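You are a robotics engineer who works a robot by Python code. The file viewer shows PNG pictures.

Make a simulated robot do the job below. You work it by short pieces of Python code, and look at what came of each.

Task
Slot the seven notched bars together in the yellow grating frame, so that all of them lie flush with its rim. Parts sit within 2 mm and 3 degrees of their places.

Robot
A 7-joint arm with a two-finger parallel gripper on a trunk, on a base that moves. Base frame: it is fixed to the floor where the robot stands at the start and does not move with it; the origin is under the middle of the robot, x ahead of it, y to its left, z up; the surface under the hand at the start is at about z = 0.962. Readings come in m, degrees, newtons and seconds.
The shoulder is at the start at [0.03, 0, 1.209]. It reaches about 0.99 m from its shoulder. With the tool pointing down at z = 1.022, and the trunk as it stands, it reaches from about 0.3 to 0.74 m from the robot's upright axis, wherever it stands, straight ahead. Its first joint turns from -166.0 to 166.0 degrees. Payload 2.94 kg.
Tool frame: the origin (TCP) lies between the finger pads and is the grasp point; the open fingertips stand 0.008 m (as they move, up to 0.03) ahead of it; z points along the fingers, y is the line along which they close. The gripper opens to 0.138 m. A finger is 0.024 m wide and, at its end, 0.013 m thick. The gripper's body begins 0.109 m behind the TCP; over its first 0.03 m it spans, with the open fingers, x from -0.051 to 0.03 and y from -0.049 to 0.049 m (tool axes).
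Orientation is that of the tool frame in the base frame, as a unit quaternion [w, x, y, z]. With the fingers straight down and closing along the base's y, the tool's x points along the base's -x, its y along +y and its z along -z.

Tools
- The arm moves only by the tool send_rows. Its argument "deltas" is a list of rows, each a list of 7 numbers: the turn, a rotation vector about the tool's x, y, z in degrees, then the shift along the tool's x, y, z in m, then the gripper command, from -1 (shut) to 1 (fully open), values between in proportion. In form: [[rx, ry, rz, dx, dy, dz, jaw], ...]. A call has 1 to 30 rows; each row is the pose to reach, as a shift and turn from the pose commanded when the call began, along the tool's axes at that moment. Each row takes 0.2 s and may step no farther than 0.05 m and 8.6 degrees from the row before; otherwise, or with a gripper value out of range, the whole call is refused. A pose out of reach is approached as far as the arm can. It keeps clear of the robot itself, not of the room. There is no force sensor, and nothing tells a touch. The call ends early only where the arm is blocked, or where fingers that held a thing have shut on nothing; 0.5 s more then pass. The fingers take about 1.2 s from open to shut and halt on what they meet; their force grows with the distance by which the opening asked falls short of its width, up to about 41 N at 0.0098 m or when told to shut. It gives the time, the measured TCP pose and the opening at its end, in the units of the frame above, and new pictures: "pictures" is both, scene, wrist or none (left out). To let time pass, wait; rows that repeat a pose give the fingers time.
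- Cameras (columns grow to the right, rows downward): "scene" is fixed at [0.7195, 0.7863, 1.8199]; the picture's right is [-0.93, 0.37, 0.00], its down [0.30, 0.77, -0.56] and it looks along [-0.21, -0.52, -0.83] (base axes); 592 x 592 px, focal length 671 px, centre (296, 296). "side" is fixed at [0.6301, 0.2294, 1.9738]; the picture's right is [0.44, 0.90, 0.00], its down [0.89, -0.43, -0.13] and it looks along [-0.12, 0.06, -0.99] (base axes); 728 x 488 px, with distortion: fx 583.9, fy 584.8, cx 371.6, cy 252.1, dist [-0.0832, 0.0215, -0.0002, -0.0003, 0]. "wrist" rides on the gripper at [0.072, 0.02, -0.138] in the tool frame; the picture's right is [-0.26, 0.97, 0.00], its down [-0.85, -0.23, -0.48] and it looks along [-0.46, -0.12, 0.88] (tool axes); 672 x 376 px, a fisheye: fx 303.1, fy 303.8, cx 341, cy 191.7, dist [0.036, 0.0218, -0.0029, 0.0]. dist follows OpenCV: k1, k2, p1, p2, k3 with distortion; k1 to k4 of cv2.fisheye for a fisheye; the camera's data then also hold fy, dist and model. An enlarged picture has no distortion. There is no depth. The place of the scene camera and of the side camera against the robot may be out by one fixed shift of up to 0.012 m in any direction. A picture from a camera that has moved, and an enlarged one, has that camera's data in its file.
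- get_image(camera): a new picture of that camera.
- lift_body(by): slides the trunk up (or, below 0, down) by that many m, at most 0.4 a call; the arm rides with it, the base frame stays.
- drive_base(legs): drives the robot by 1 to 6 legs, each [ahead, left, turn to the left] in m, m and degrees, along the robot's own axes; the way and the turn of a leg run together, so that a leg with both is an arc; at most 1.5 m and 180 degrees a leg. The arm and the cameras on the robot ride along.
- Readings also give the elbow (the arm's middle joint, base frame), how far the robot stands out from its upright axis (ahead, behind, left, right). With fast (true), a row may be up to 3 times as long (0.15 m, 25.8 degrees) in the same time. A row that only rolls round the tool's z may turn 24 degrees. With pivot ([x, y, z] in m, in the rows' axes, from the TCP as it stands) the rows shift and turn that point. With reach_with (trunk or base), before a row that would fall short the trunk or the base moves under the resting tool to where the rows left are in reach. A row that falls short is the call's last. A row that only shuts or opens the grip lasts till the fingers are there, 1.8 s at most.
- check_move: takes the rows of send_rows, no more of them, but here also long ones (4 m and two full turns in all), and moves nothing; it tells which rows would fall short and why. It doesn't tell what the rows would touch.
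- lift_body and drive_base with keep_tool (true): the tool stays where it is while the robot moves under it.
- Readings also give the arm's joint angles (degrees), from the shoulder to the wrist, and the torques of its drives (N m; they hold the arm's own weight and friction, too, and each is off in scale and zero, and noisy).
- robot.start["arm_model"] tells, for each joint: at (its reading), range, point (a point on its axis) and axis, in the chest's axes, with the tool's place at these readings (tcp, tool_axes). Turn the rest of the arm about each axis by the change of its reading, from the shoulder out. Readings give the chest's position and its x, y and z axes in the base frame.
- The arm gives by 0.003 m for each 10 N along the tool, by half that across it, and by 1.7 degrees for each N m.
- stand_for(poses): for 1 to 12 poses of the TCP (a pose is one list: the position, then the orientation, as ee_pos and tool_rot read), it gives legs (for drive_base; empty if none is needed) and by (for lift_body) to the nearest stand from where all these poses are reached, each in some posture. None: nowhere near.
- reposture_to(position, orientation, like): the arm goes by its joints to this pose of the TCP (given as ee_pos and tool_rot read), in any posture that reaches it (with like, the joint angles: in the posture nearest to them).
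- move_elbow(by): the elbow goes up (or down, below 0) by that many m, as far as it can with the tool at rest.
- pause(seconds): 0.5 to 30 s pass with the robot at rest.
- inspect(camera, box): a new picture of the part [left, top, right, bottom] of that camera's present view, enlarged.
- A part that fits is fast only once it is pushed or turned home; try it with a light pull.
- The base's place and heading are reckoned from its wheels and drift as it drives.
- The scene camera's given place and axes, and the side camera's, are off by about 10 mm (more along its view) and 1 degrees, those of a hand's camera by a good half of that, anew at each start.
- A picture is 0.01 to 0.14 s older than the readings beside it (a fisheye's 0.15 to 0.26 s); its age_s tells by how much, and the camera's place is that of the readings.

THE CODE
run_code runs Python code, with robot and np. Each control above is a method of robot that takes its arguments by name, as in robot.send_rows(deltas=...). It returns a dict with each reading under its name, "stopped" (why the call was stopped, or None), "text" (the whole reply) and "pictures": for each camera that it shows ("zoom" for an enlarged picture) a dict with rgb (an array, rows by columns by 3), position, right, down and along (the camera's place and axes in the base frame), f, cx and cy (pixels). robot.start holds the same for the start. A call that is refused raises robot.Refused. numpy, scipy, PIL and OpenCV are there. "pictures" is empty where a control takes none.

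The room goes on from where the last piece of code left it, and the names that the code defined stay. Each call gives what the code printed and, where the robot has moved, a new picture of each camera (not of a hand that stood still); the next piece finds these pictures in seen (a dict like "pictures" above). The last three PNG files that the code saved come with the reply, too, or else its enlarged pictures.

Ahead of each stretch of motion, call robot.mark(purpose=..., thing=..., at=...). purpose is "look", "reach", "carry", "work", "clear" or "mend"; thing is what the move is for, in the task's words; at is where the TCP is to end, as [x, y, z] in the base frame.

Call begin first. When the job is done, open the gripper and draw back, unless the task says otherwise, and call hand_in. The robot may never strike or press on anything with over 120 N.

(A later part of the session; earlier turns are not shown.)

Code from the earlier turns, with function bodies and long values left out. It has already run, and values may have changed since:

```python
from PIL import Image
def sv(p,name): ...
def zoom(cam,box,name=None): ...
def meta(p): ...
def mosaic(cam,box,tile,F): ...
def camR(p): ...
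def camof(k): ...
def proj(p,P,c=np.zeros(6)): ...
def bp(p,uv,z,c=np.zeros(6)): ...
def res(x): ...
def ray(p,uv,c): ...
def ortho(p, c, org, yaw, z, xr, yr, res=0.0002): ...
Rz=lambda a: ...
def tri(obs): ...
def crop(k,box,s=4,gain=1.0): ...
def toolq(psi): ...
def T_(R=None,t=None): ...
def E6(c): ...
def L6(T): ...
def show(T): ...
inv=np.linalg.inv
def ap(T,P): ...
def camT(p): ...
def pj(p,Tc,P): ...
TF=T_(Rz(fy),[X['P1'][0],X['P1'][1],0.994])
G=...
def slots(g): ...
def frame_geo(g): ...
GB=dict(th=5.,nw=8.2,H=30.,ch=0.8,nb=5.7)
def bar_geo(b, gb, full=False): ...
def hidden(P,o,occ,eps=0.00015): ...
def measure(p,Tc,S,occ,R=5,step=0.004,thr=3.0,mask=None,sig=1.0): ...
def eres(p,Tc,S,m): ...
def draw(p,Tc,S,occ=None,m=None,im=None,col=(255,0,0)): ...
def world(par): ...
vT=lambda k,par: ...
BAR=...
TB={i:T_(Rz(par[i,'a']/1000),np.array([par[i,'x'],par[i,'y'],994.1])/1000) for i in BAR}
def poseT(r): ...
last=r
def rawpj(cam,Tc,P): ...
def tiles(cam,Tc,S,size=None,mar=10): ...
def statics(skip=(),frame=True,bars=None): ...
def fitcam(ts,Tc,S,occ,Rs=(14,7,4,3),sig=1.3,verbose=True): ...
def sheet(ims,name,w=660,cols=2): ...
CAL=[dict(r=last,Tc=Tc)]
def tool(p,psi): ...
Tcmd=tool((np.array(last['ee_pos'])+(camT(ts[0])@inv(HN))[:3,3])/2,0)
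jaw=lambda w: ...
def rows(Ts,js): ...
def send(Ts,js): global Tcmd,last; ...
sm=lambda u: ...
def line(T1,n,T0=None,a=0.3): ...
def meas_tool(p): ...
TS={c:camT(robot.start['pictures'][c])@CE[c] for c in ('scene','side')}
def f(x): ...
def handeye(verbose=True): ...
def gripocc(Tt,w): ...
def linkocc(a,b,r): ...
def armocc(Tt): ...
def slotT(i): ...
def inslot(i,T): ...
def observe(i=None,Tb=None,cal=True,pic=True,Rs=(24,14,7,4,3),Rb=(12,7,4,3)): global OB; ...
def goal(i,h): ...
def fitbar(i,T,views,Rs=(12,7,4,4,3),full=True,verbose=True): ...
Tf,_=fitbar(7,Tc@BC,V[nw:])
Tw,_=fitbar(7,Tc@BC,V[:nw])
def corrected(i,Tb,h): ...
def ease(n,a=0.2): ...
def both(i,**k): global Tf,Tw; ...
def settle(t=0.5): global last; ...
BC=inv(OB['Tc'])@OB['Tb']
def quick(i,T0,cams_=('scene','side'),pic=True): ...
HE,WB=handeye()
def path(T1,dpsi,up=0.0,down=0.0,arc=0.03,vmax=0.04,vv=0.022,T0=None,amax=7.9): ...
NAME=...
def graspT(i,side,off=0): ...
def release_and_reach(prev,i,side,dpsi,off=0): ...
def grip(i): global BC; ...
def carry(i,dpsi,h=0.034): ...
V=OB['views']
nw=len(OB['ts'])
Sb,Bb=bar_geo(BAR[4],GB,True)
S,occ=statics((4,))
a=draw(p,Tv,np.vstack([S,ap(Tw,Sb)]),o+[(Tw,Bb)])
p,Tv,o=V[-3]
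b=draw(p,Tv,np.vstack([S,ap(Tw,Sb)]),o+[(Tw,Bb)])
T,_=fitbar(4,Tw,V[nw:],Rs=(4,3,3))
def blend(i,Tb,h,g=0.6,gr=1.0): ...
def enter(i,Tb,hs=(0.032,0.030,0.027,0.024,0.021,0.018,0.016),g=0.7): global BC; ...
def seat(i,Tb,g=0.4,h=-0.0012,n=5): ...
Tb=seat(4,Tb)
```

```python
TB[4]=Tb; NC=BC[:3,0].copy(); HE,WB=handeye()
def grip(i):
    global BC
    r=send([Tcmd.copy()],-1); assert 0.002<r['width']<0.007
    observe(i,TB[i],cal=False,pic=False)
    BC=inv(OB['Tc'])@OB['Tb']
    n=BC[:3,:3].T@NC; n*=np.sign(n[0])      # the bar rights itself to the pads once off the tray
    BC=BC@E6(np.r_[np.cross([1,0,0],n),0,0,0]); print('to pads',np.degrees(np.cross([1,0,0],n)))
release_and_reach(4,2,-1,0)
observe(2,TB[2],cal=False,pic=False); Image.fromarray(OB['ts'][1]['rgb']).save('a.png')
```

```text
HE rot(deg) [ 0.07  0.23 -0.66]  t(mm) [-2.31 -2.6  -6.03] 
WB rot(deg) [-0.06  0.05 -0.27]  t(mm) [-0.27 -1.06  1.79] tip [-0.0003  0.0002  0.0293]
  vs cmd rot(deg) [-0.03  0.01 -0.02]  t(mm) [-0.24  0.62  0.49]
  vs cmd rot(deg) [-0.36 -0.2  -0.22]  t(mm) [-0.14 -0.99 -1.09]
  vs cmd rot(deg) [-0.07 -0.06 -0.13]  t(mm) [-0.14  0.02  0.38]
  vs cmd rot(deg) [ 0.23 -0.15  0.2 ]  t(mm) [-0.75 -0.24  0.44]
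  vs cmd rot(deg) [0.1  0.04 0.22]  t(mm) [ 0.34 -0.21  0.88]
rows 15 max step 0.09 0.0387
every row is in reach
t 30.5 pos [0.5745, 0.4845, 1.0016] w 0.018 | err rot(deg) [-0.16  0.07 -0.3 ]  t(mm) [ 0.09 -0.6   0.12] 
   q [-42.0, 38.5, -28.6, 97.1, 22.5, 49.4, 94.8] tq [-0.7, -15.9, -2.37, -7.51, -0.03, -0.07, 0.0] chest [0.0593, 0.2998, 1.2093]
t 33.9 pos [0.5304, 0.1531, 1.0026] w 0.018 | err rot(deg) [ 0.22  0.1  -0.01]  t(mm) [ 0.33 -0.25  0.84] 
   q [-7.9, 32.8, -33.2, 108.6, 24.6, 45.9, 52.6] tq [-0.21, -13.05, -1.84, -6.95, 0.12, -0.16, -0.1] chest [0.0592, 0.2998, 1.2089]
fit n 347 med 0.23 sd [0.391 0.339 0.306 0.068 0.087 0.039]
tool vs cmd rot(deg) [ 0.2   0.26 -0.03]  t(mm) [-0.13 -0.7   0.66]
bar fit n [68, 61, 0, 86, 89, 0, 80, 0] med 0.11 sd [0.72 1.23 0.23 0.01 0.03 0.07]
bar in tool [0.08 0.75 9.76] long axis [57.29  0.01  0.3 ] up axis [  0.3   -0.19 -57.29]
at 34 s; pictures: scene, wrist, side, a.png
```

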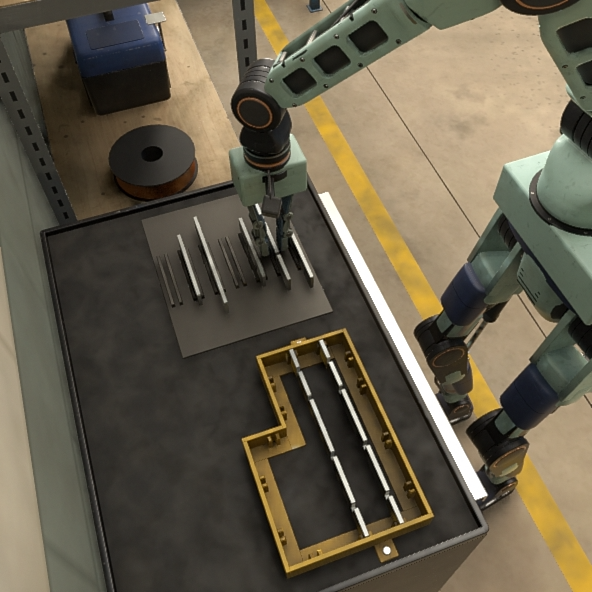

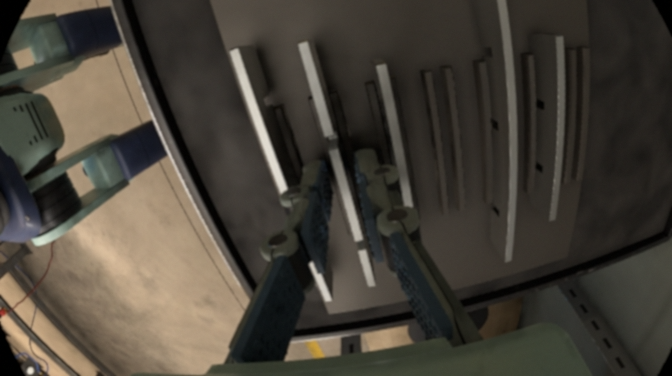

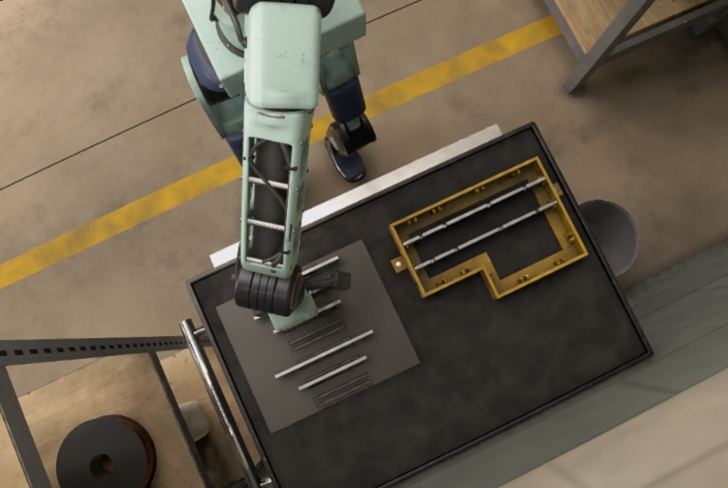

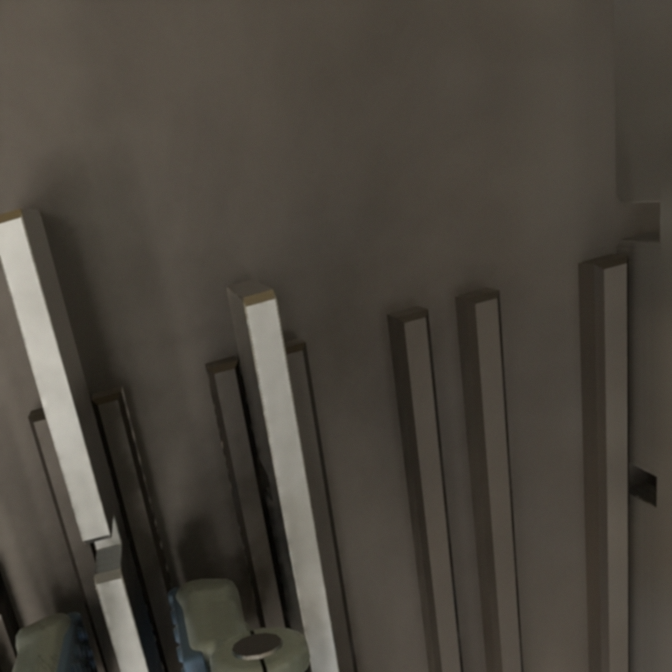

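```python
def both(i,**k):
    global Tw,Tf
    observe(i,**k); V=OB['views']; nw=len(OB['ts']); print('slip',show(inv(BC)@inv(OB['Tc'])@OB['Tb']))
    print('all  ',end=' '); inslot(i,OB['Tb'])
    Tw,_=fitbar(i,OB['Tb'],V[:nw],Rs=(4,3,3),verbose=False); print('wrist',end=' '); inslot(i,Tw)
    Tf,_=fitbar(i,OB['Tb'],V[nw:],Rs=(4,3,3),verbose=False); print('fixed',end=' '); inslot(i,Tf)
grip(2); carry(2,180)
```

```text
t 34.7 pos [0.5304, 0.1532, 1.0024] w 0.0046 | err rot(deg) [ 0.22  0.1  -0.01]  t(mm) [ 0.43 -0.26  1.04] 
   q [-7.9, 32.8, -33.2, 108.6, 24.6, 45.9, 52.6] tq [-0.41, -13.3, -2.18, -7.36, 0.0, -0.01, -0.04] chest [0.0593, 0.2998, 1.2089]
fit n 358 med 0.28 sd [0.557 0.355 0.358 0.067 0.116 0.048]
tool vs cmd rot(deg) [ 0.14  0.26 -0.03]  t(mm) [-0.06 -0.72  0.77]
bar fit n [62, 53, 0, 28, 27, 0, 67, 0] med 0.11 sd [0.74 1.55 0.33 0.02 0.04 0.08]
bar in tool [-0.01  0.05  9.69] long axis [57.3   0.02  0.29] up axis [  0.29  -0.47 -57.29]
to pads [-0.      1.0544  0.0344]
rows 29 max step 7.63 0.0199
every row is in reach
t 40.8 pos [0.6418, 0.5395, 1.0341] w 0.0046 | err rot(deg) [ 0.21 -0.23 -0.21]  t(mm) [-1.32 -0.18  2.91] 
   q [-18.6, 45.2, 8.1, 72.7, -6.3, 62.9, -61.6] tq [-0.69, -20.77, 1.56, -9.05, -0.07, -0.06, -0.07] chest [0.0594, 0.3, 1.2088]
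settled t 41.3 err rot(deg) [ 0.29 -0.15 -0.04]  t(mm) [-1.12 -0.19  2.71] tq [-0.56, -20.83, 1.8, -9.24, -0.05, -0.02, -0.01] w 0.0046
fit n 576 med 0.33 sd [0.422 0.433 0.271 0.105 0.082 0.052]
tool vs cmd rot(deg) [ 0.25 -0.2   0.03]  t(mm) [-0.73 -0.24  1.01]
bar fit n [63, 0, 31, 0, 45, 67, 9] med 0.08 sd [2.72 1.41 0.28 0.02 0.03 0.08]
bar in tool [0.24 0.13 9.29] long axis [57.29  0.16 -0.5 ] up axis [ -0.5   -0.41 -57.29]
slip rot(deg) [ 0.79 -1.   -0.18]  t(mm) [0.08 0.26 0.41]
all   bar 2 vs slot (frame axes): rot [-0.59  0.75 -0.2 ] top mid [ 0.19  0.5  33.39] low ends [ 0.08  0.19 32.56] [-0.49  0.2  34.23]
wrist bar 2 vs slot (frame axes): rot [-0.37  0.64 -0.11] top mid [ 0.    0.3  34.26] low ends [-0.18  0.1  33.74] [-0.49  0.1  34.79]
fixed bar 2 vs slot (frame axes): rot [-1.07  0.81 -0.1 ] top mid [ 0.24  0.35 33.2 ] low ends [-0.06 -0.22 31.69] [-0.32 -0.19 34.72]
at 41 s; pictures: scene, wrist, side, a.png
```

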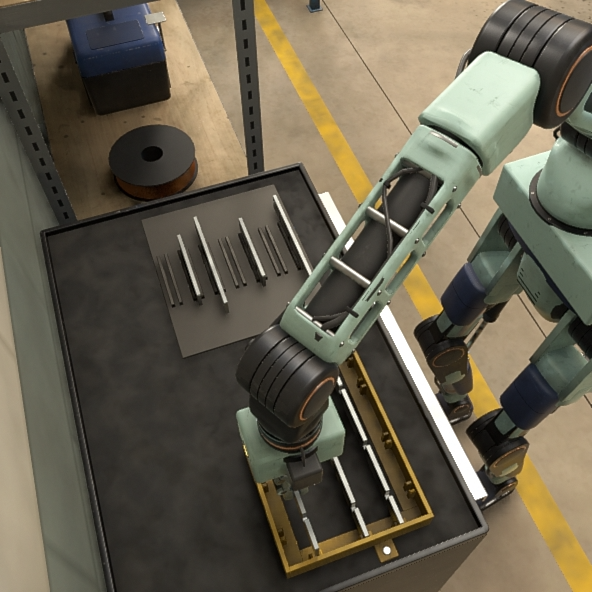

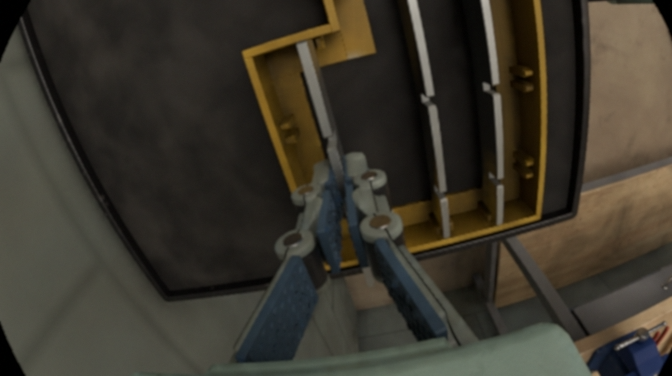

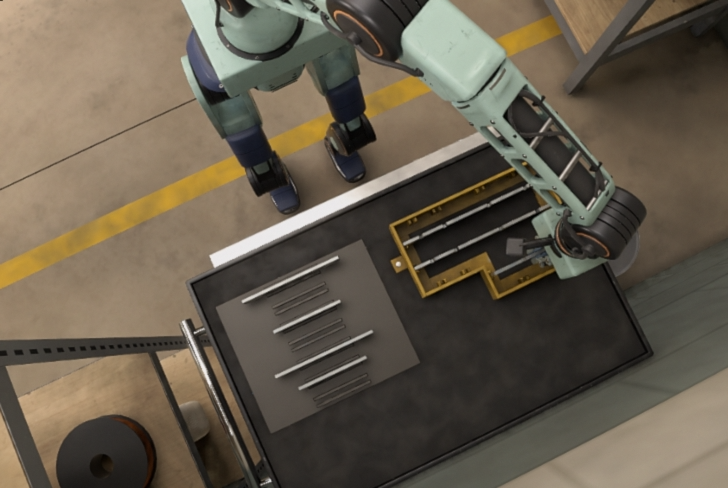

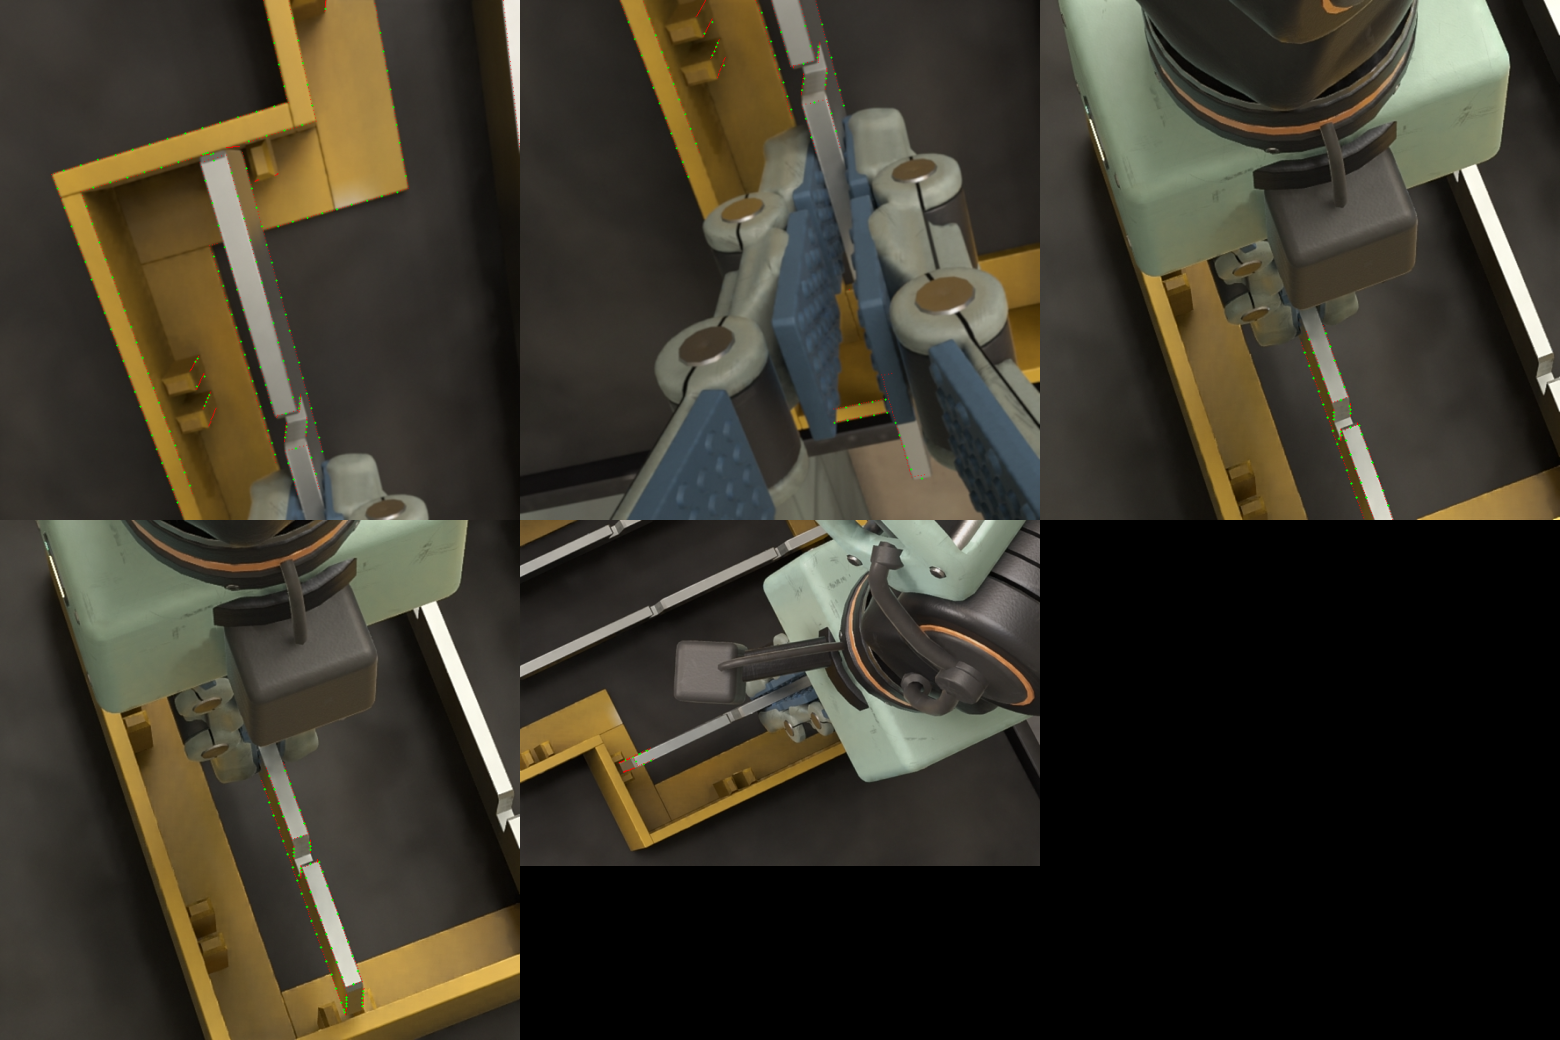

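```python
CAL.pop()
def armocc(Tt):
    el=np.array(last['elbow']); sh=np.array(last['chest position'])+[0.03,0,0]
    return [(Tt,np.array([[[-0.042,-0.042,-0.3],[0.042,0.042,-0.16]],[[0.058,0.003,-0.172],[0.097,0.042,-0.132]],[[0.03,-0.002,-0.175],[0.065,0.028,-0.15]]])),linkocc(el,ap(Tt,[0,0,-0.272]),0.045),linkocc(sh,el,0.058)]
mix=lambda A,B,f: A@E6(L6(inv(A)@B)*f)
Tb=mix(Tw,OB['Tc']@BC,0.3); inslot(2,Tb)
Tb=enter(2,Tb,g=0.6)
```

```text
bar 2 vs slot (frame axes): rot [-0.2   0.38 -0.09] top mid [ 0.08  0.44 33.88] low ends [ 0.    0.33 33.6 ] [-0.23  0.33 34.16]
t 43.0 pos [0.6422, 0.5389, 1.0185] w 0.0046 | err rot(deg) [-0.08 -0.03  0.01]  t(mm) [-0.98 -0.67  0.63] 
   q [-18.6, 46.4, 8.0, 73.5, -6.5, 60.9, -61.4] tq [-0.38, -20.24, 1.85, -9.36, -0.08, -0.08, -0.02] chest [0.0594, 0.2999, 1.2088]
bar fit n [47, 63, 31] med 0.09 sd [6.62 2.78 0.59 0.03 0.09 0.15]
bar 2 vs slot (frame axes): rot [-0.37  0.77  0.04] top mid [ 0.48 -0.73 13.11] low ends [ 0.01 -0.92 12.59] [ 0.14 -0.92 13.62]
at 43 s; pictures: scene, wrist, side, a.png
```

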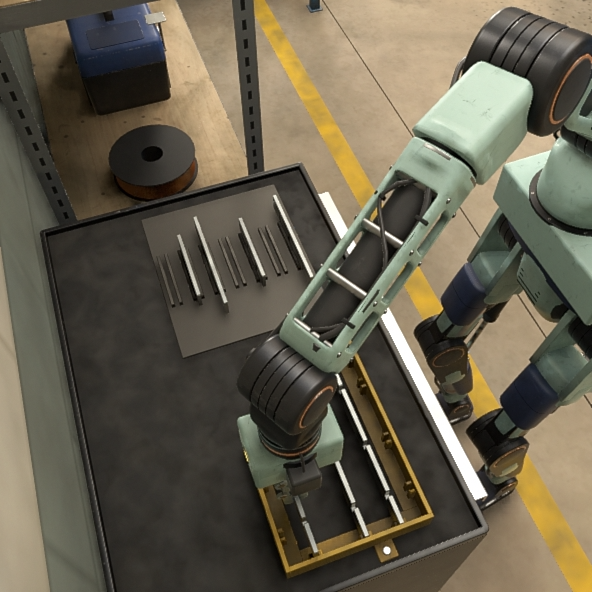

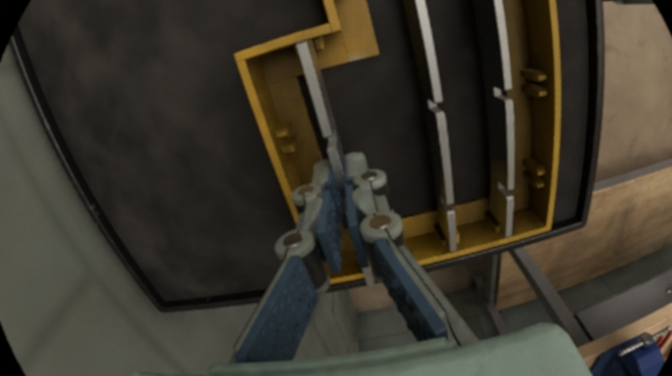

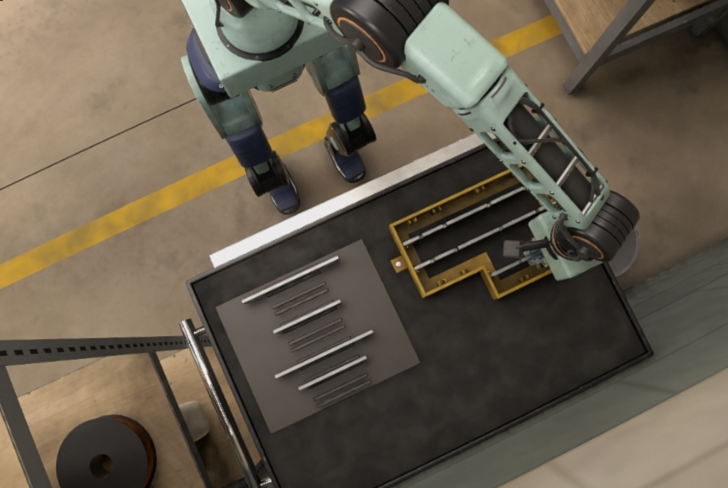

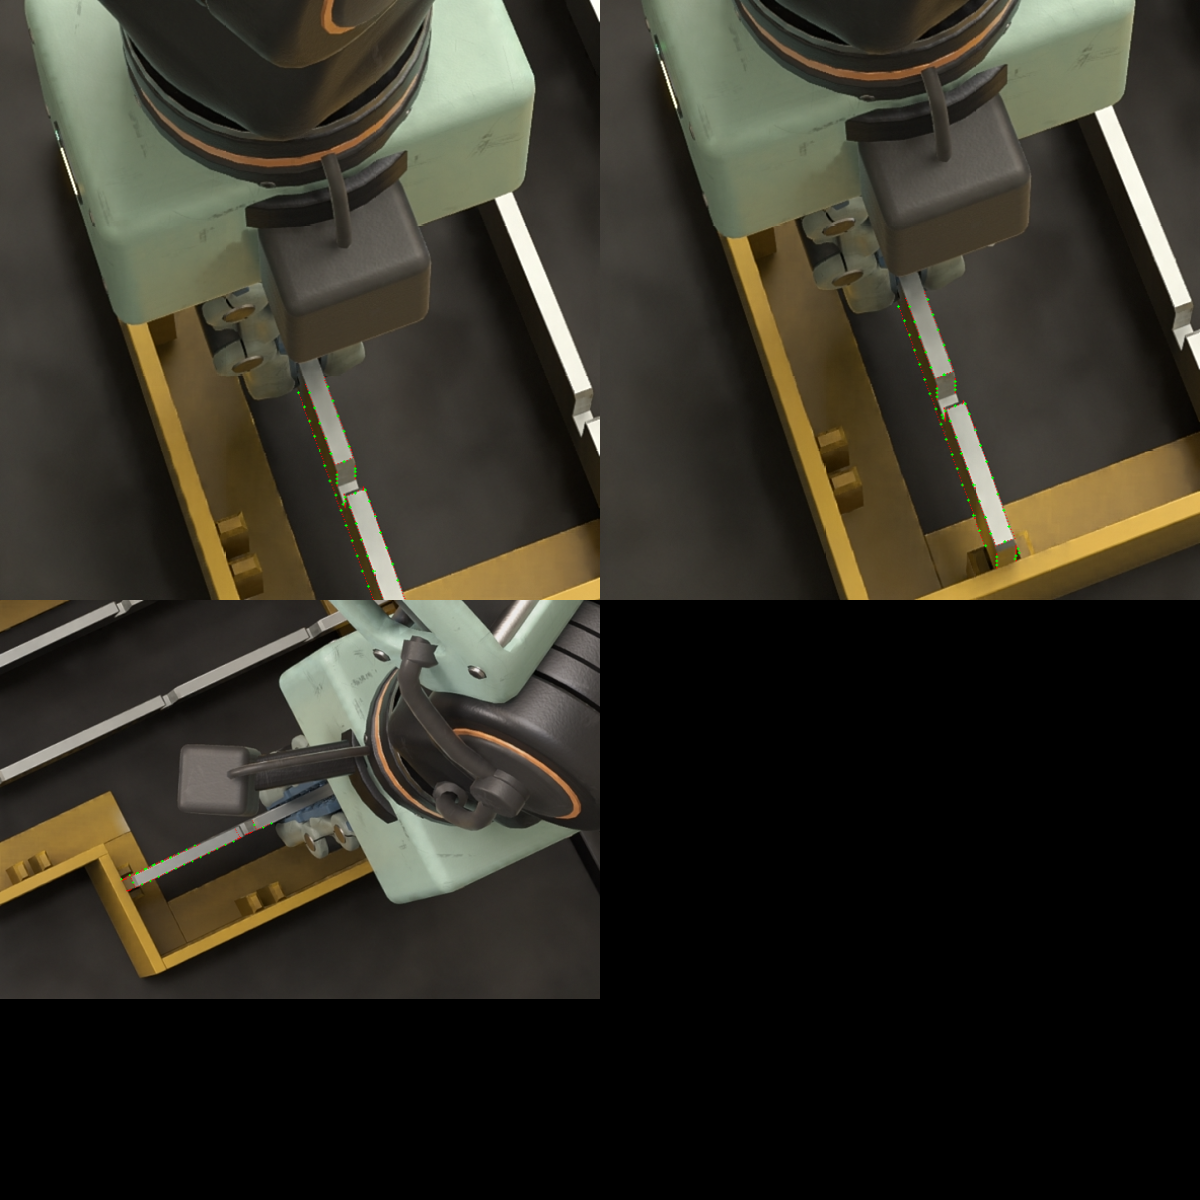

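```python
def score(i,T,V):
    S,B=bar_geo(BAR[i],GB,True); sc=0
    for p,Tc,occ in V:
        m=measure(p,Tc,ap(T,S),occ+[(T,B)],R=3,sig=1.2,thr=1.5); r=eres(p,Tc,ap(T,S),m)/m['w']
        sc+=(m['w']*np.exp(-(r/0.6)**2)*np.where(np.linalg.norm(S[m['idx'],1]-S[m['idx'],0],axis=1)<0.006,4,1)).sum()
    return sc
def multi(i,T0,V,dzs=(-3,-1.5,0,1.5,3),verbose=False):
    out=[]
    for dz in dzs:
        for Rs in ((4,4,3,3),(7,4,3)):
            T,mb=fitbar(i,T_(t=[0,0,dz/1000])@T0,V,Rs=Rs,verbose=False); out.append((score(i,T,V),T,mb))
            if verbose: print(round(out[-1][0],1),end=' '); inslot(i,T)
    return max(out,key=lambda o:o[0])[1:]
def quick(i,T0,pic=True,verbose=False):
    Tt=WB@Tcmd; Sb,Bb=bar_geo(BAR[i],GB,True); _,occ=statics((i,)); oc=occ+[gripocc(Tt,last['width'])]+armocc(Tt)
    V=[(p,TS[c],oc) for c in ('scene','side') for p in tiles(c,TS[c],ap(T0,Sb),mar=6)]
    T,mb=multi(i,T0,V,verbose=verbose); inslot(i,T)
    if pic: sheet([draw(p,Tv,ap(T,Sb),o+[(T,Bb)],m) for (p,Tv,o),m in zip(V,mb)],'a.png',cols=2,w=600)
    return T
Tb=quick(2,T_(t=[0,0,0.0165])@slotT(2),verbose=True)
```

```text
109.5 bar 2 vs slot (frame axes): rot [-0.31  0.79  0.04] top mid [ 0.48 -0.72 13.1 ] low ends [ 0.01 -0.88 12.67] [ 0.13 -0.88 13.55]
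108.8 bar 2 vs slot (frame axes): rot [-0.34  0.74  0.04] top mid [ 0.48 -0.72 13.11] low ends [ 0.04 -0.9  12.63] [ 0.16 -0.9  13.59]
107.9 bar 2 vs slot (frame axes): rot [ 0.59  0.73 -0.14] top mid [ 0.67  0.16 15.82] low ends [ 0.49  0.47 16.66] [ 0.09  0.48 14.99]
108.9 bar 2 vs slot (frame axes): rot [-0.33  0.74  0.04] top mid [ 0.48 -0.72 13.11] low ends [ 0.04 -0.9  12.64] [ 0.15 -0.89 13.57]
108.8 bar 2 vs slot (frame axes): rot [ 0.59  0.73 -0.14] top mid [ 0.67  0.16 15.82] low ends [ 0.49  0.46 16.66] [ 0.09  0.47 14.99]
108.2 bar 2 vs slot (frame axes): rot [-0.34  0.73  0.04] top mid [ 0.48 -0.72 13.1 ] low ends [ 0.04 -0.9  12.63] [ 0.16 -0.9  13.59]
108.1 bar 2 vs slot (frame axes): rot [ 0.51  0.7  -0.14] top mid [ 0.67  0.14 15.83] low ends [ 0.5   0.41 16.55] [ 0.1   0.41 15.12]
106.2 bar 2 vs slot (frame axes): rot [ 0.6   0.64 -0.14] top mid [ 0.67  0.16 15.84] low ends [ 0.54  0.47 16.68] [ 0.13  0.48 15.  ]
108.1 bar 2 vs slot (frame axes): rot [ 0.5   0.7  -0.14] top mid [ 0.67  0.14 15.83] low ends [ 0.5   0.4  16.54] [ 0.1   0.4  15.14]
103.3 bar 2 vs slot (frame axes): rot [ 0.85  0.62 -0.19] top mid [ 0.72  0.41 16.58] low ends [ 0.68  0.85 17.79] [ 0.12  0.86 15.38]
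bar 2 vs slot (frame axes): rot [-0.31  0.79  0.04] top mid [ 0.48 -0.72 13.1 ] low ends [ 0.01 -0.88 12.67] [ 0.13 -0.88 13.55]
at 43 s; pictures: a.png
```

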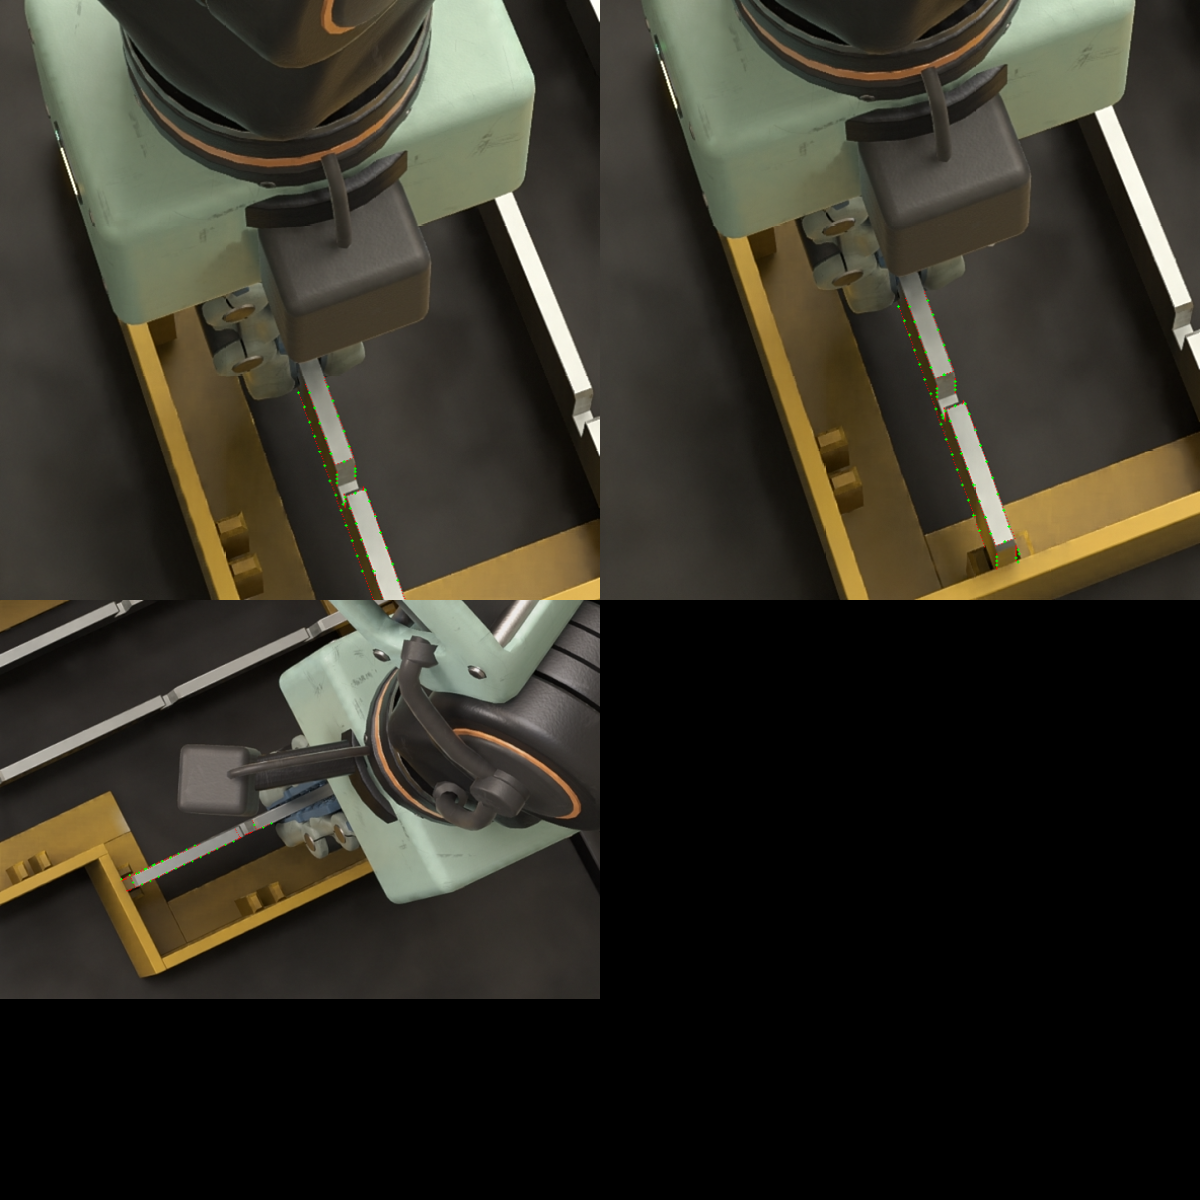

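```python
def seat(i,Tb,g=0.4,h=-0.0015,n=5):
    T1=blend(i,Tb,h,g,g)
    robot.mark(purpose='work',thing=NAME[i],at=T1[:3,3].round(4).tolist())
    send(line(T1,n),-1)
    both(i,cal=False,Rb=(7,4,3)); print('rigid',end=' '); inslot(i,OB['Tc']@BC)
    return OB['Tb']
Tb=seat(2,T_(t=[0.0005,0.0002,0.016])@slotT(2))
```

```text
t 44.4 pos [0.6414, 0.5398, 1.0025] w 0.0046 | err rot(deg) [ 0.08 -0.03  0.01]  t(mm) [-1.93 -0.03 -0.87] 
   q [-18.7, 47.4, 7.9, 74.6, -6.8, 58.7, -61.1] tq [-0.43, -17.77, 2.06, -8.07, 0.18, 0.29, 0.02] chest [0.0592, 0.2997, 1.2089]
fit n 688 med 0.38 sd [0.29  0.233 0.22  0.048 0.054 0.024]
tool vs cmd rot(deg) [0.13 0.03 0.11]  t(mm) [-0.39 -0.39 -1.41]
bar fit n [62, 48, 0, 24, 24, 0, 47, 54, 26] med 0.15 sd [1.18 1.12 0.29 0.02 0.04 0.1 ]
bar in tool [0.03 0.22 9.42] long axis [57.3  -0.02  0.18] up axis [  0.18  -0.2  -57.3 ]
slip rot(deg) [-0.29 -0.16  0.06]  t(mm) [-0.02 -0.29 -0.63]
all   bar 2 vs slot (frame axes): rot [-0.02  0.27 -0.05] top mid [0.  0.  0.3] low ends [-0.07 -0.01  0.27] [-0.22 -0.01  0.33]
wrist bar 2 vs slot (frame axes): rot [ 0.02  0.34 -0.07] top mid [0.06 0.03 0.17] low ends [-0.02  0.04  0.19] [-0.22  0.04  0.15]
fixed bar 2 vs slot (frame axes): rot [-0.97  0.2  -0.03] top mid [-0.12 -0.21  0.  ] low ends [-0.19 -0.73 -1.36] [-0.26 -0.7   1.38]
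rigid bar 2 vs slot (frame axes): rot [-0.31  0.12 -0.12] top mid [-0.02 -0.28  0.93] low ends [ 0.09 -0.44  0.49] [-0.24 -0.44  1.36]
at 44 s; pictures: scene, wrist, side, a.png
```

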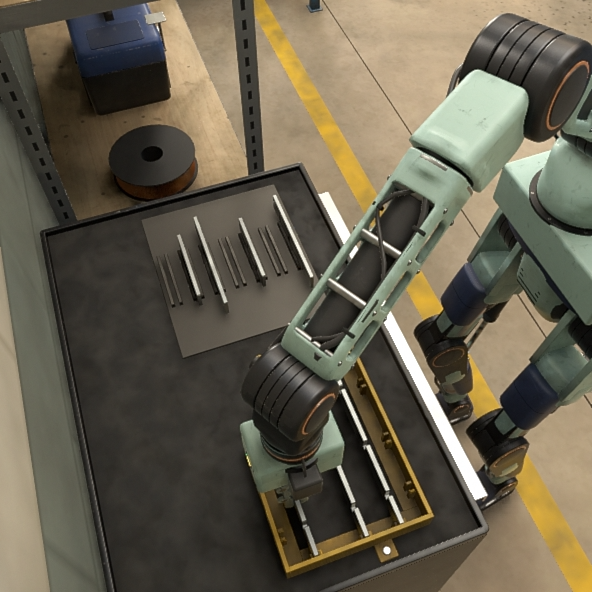

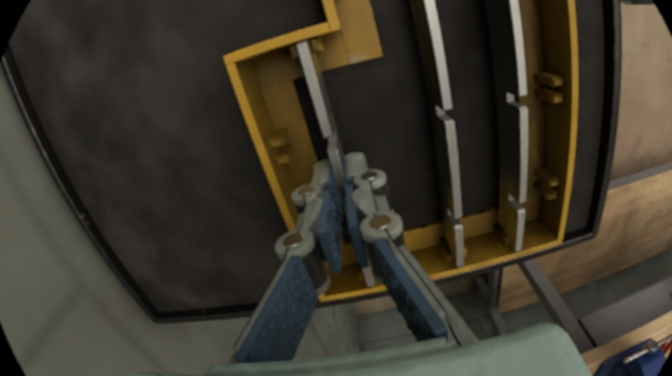

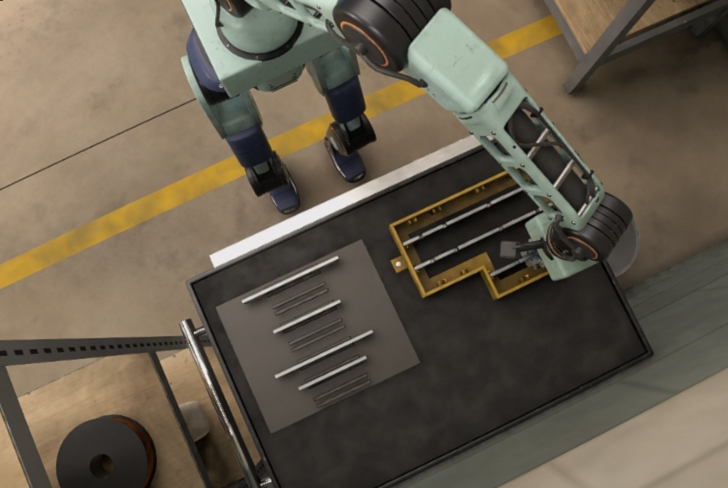

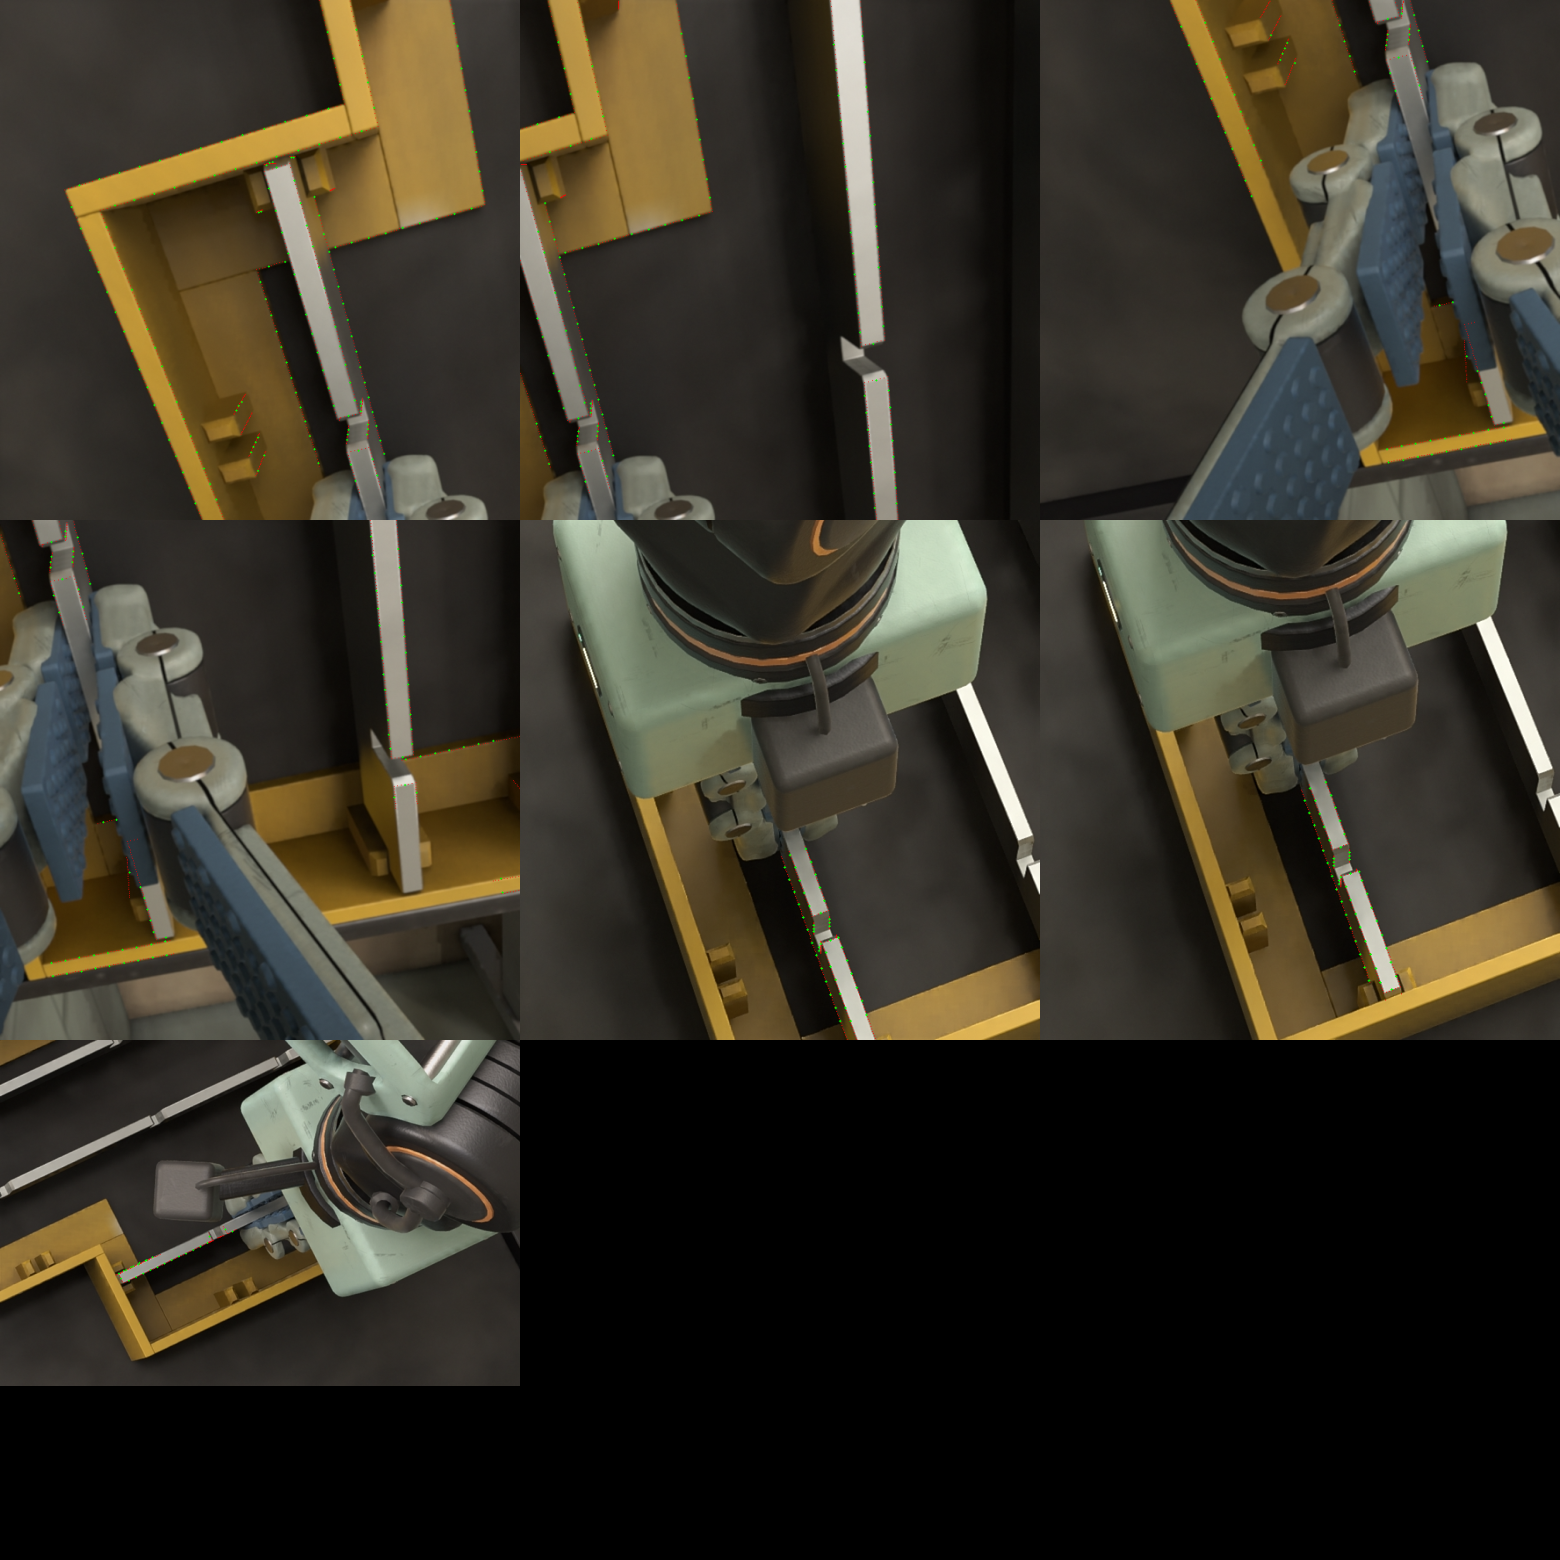

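```python
TB[2]=Tb
release_and_reach(2,1,1,0,off=0.012)
observe(1,TB[1],cal=False,pic=False)
def survey(ids,pic=True):
    Tt=WB@Tcmd; S,_=frame_geo(G); ps=[(p,TS[c]) for c in ('scene','side') for p in tiles(c,TS[c],ap(TF,S),mar=2)]
    for i in ids:
        _,occ=statics((i,)); oc=occ+[gripocc(Tt,last['width'])]+armocc(Tt)
        TB[i],_=fitbar(i,TB[i],[(p,T,oc) for p,T in ps],Rs=(4,3,3),verbose=False); inslot(i,TB[i])
survey([7,4,2]); zoom('side',[380,145,600,310],'d_f')
```

```text
rows 17 max step 0.03 0.0378
every row is in reach
t 44.9 pos [0.6421, 0.5377, 1.0011] w 0.0181 | err rot(deg) [-0.08 -0.03  0.01]  t(mm) [ 0.15 -0.77  0.54] 
   q [-18.7, 47.6, 7.9, 74.5, -6.8, 58.7, -61.2] tq [-0.01, -19.21, 1.65, -8.67, 0.05, -0.04, -0.09] chest [0.0593, 0.2998, 1.2088]
t 48.6 pos [0.4965, 0.1662, 1.0027] w 0.0181 | err rot(deg) [-0.13 -0.18 -0.03]  t(mm) [-0.76  0.42  0.73] 
   q [19.8, 24.3, 1.9, 116.0, -1.1, 39.8, -106.0] tq [-0.88, -12.79, 0.56, -6.92, -0.08, -0.11, -0.02] chest [0.0582, 0.2993, 1.2089]
fit n 607 med 0.3 sd [0.736 0.908 0.751 0.096 0.24  0.235]
tool vs cmd rot(deg) [-0.12 -0.14 -0.03]  t(mm) [-0.12  0.38 -0.9 ]
bar fit n [0, 38, 71, 0, 8, 104, 0, 0, 52, 75, 25] med 0.13 sd [2.57 0.96 0.34 0.02 0.06 0.13]
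bar in tool [12.31 -0.44 11.65] long axis [-57.3    0.01  -0.12] up axis [  0.12   0.14 -57.3 ]
bar 7 vs slot (frame axes): rot [-0.03  0.01  0.11] top mid [-0.05  0.47  0.13] low ends [0.2  0.45 0.21] [-0.32  0.45  0.05]
bar 4 vs slot (frame axes): rot [-0.07  0.    0.  ] top mid [ 0.4  -0.04  0.03] low ends [ 0.4  -0.07 -0.13] [ 0.4  -0.07  0.19]
bar 2 vs slot (frame axes): rot [-0.02 -0.05 -0.04] top mid [-0.31 -0.02  0.14] low ends [-0.23 -0.03  0.11] [-0.33 -0.03  0.16]
at 49 s; pictures: scene, wrist, side, d_f.png
```

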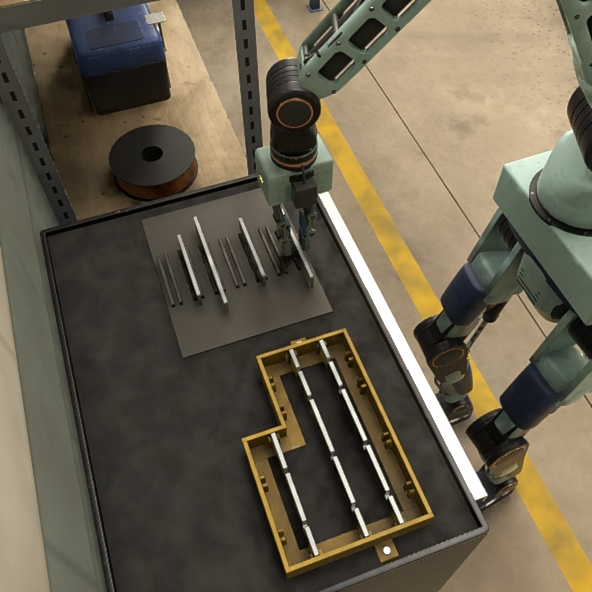

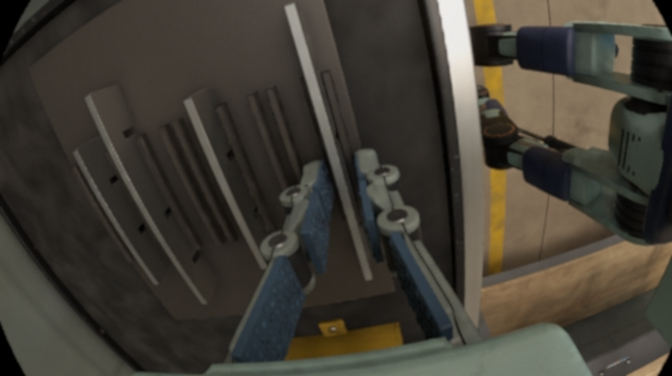

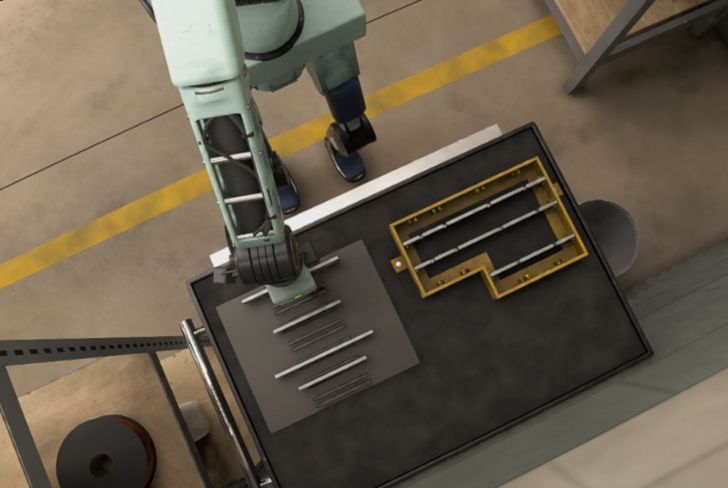

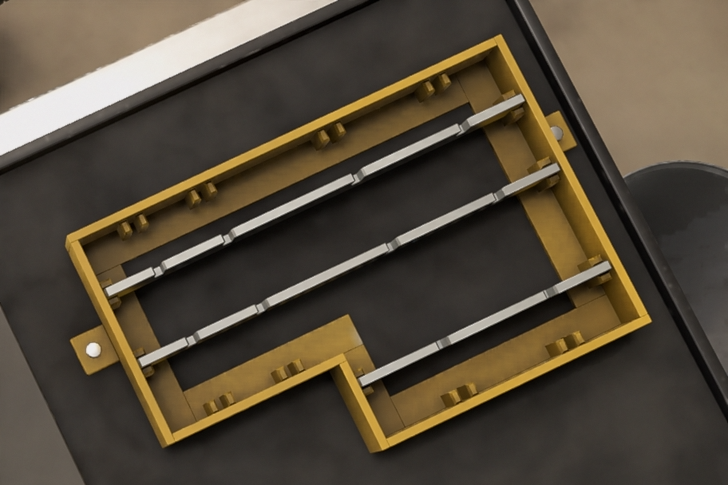

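```python
def grip(i):
    global BC
    r=send([Tcmd.copy()],-1); assert 0.002<r['width']<0.007
    observe(i,TB[i],cal=False,pic=False)
    BC=inv(OB['Tc'])@OB['Tb']; print('moved',show(inv(TB[i])@OB['Tb']))
    assert np.abs(L6(inv(TB[i])@OB['Tb'])[3:]).max()<0.0025 and np.abs(L6(inv(WB@Tcmd)@OB['Tt'])[3:]).max()<0.003
    n=BC[:3,:3].T@NC; n*=np.sign(n[0])
    BC=BC@E6(np.r_[0.6*np.cross([1,0,0],n),0,0,0])
grip(1); carry(1,-90)
```

```text
t 49.4 pos [0.4965, 0.1662, 1.0027] w 0.0047 | err rot(deg) [-0.13 -0.18 -0.03]  t(mm) [-0.76  0.42  0.73] 
   q [19.8, 24.3, 1.9, 116.0, -1.1, 39.8, -106.0] tq [-0.57, -12.6, 0.7, -7.01, -0.01, 0.06, -0.08] chest [0.0582, 0.2993, 1.2089]
fit n 608 med 0.31 sd [0.716 0.932 0.738 0.096 0.234 0.238]
tool vs cmd rot(deg) [-0.09 -0.09 -0.03]  t(mm) [-0.12  0.1   0.13]
bar fit n [0, 33, 65, 0, 6, 37, 0, 0, 5, 65, 21] med 0.13 sd [3.04 1.18 0.39 0.02 0.07 0.18]
bar in tool [12.26  0.41 10.5 ] long axis [-57.3    0.02  -0.01] up axis [  0.01   0.67 -57.29]
moved rot(deg) [ 0.1  -0.57  0.05]  t(mm) [-0.52 -0.12 -0.15]
rows 17 max step 7.8 0.038
every row is in reach
t 53.1 pos [0.5995, 0.5828, 1.0373] w 0.0047 | err rot(deg) [ 0.1   0.16 -0.14]  t(mm) [0.12 1.79 0.55] 
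   q [-31.8, 41.5, -4.9, 78.9, 4.4, 59.5, 27.0] tq [-0.62, -19.88, 0.35, -8.82, -0.06, -0.06, -0.06] chest [0.0584, 0.2995, 1.2089]
settled t 53.6 err rot(deg) [ 0.1   0.17 -0.26]  t(mm) [0.22 1.69 0.44] tq [-0.26, -19.75, 0.11, -9.27, 0.03, -0.03, -0.03] w 0.0047
fit n 1726 med 0.26 sd [0.244 0.173 0.082 0.041 0.053 0.03 ]
tool vs cmd rot(deg) [ 0.08  0.06 -0.22]  t(mm) [-0.75  0.5   0.43]
bar fit n [34, 36, 75, 0, 1, 35, 62, 55, 98, 100] med 0.2 sd [0.93 0.99 0.24 0.01 0.03 0.05]
bar in tool [12.21  0.35  9.96] long axis [-57.3    0.05  -0.12] up axis [  0.13   0.41 -57.29]
slip rot(deg) [0.12 0.2  0.03]  t(mm) [0.07 0.05 0.55]
all   bar 1 vs slot (frame axes): rot [ 0.12 -0.05  0.25] top mid [ 0.79  0.37 34.13] low ends [ 0.82  0.05 34.04] [ 0.82  0.83 34.21]
wrist bar 1 vs slot (frame axes): rot [ 0.21 -0.29  0.29] top mid [ 0.62  0.29 33.33] low ends [ 0.78 -0.04 32.88] [ 0.78  0.84 33.78]
fixed bar 1 vs slot (frame axes): rot [ 0.2  -0.04  0.25] top mid [ 0.71  0.34 34.21] low ends [ 0.73  0.06 34.14] [ 0.73  0.83 34.27]
at 54 s; pictures: scene, wrist, side, a.png
```

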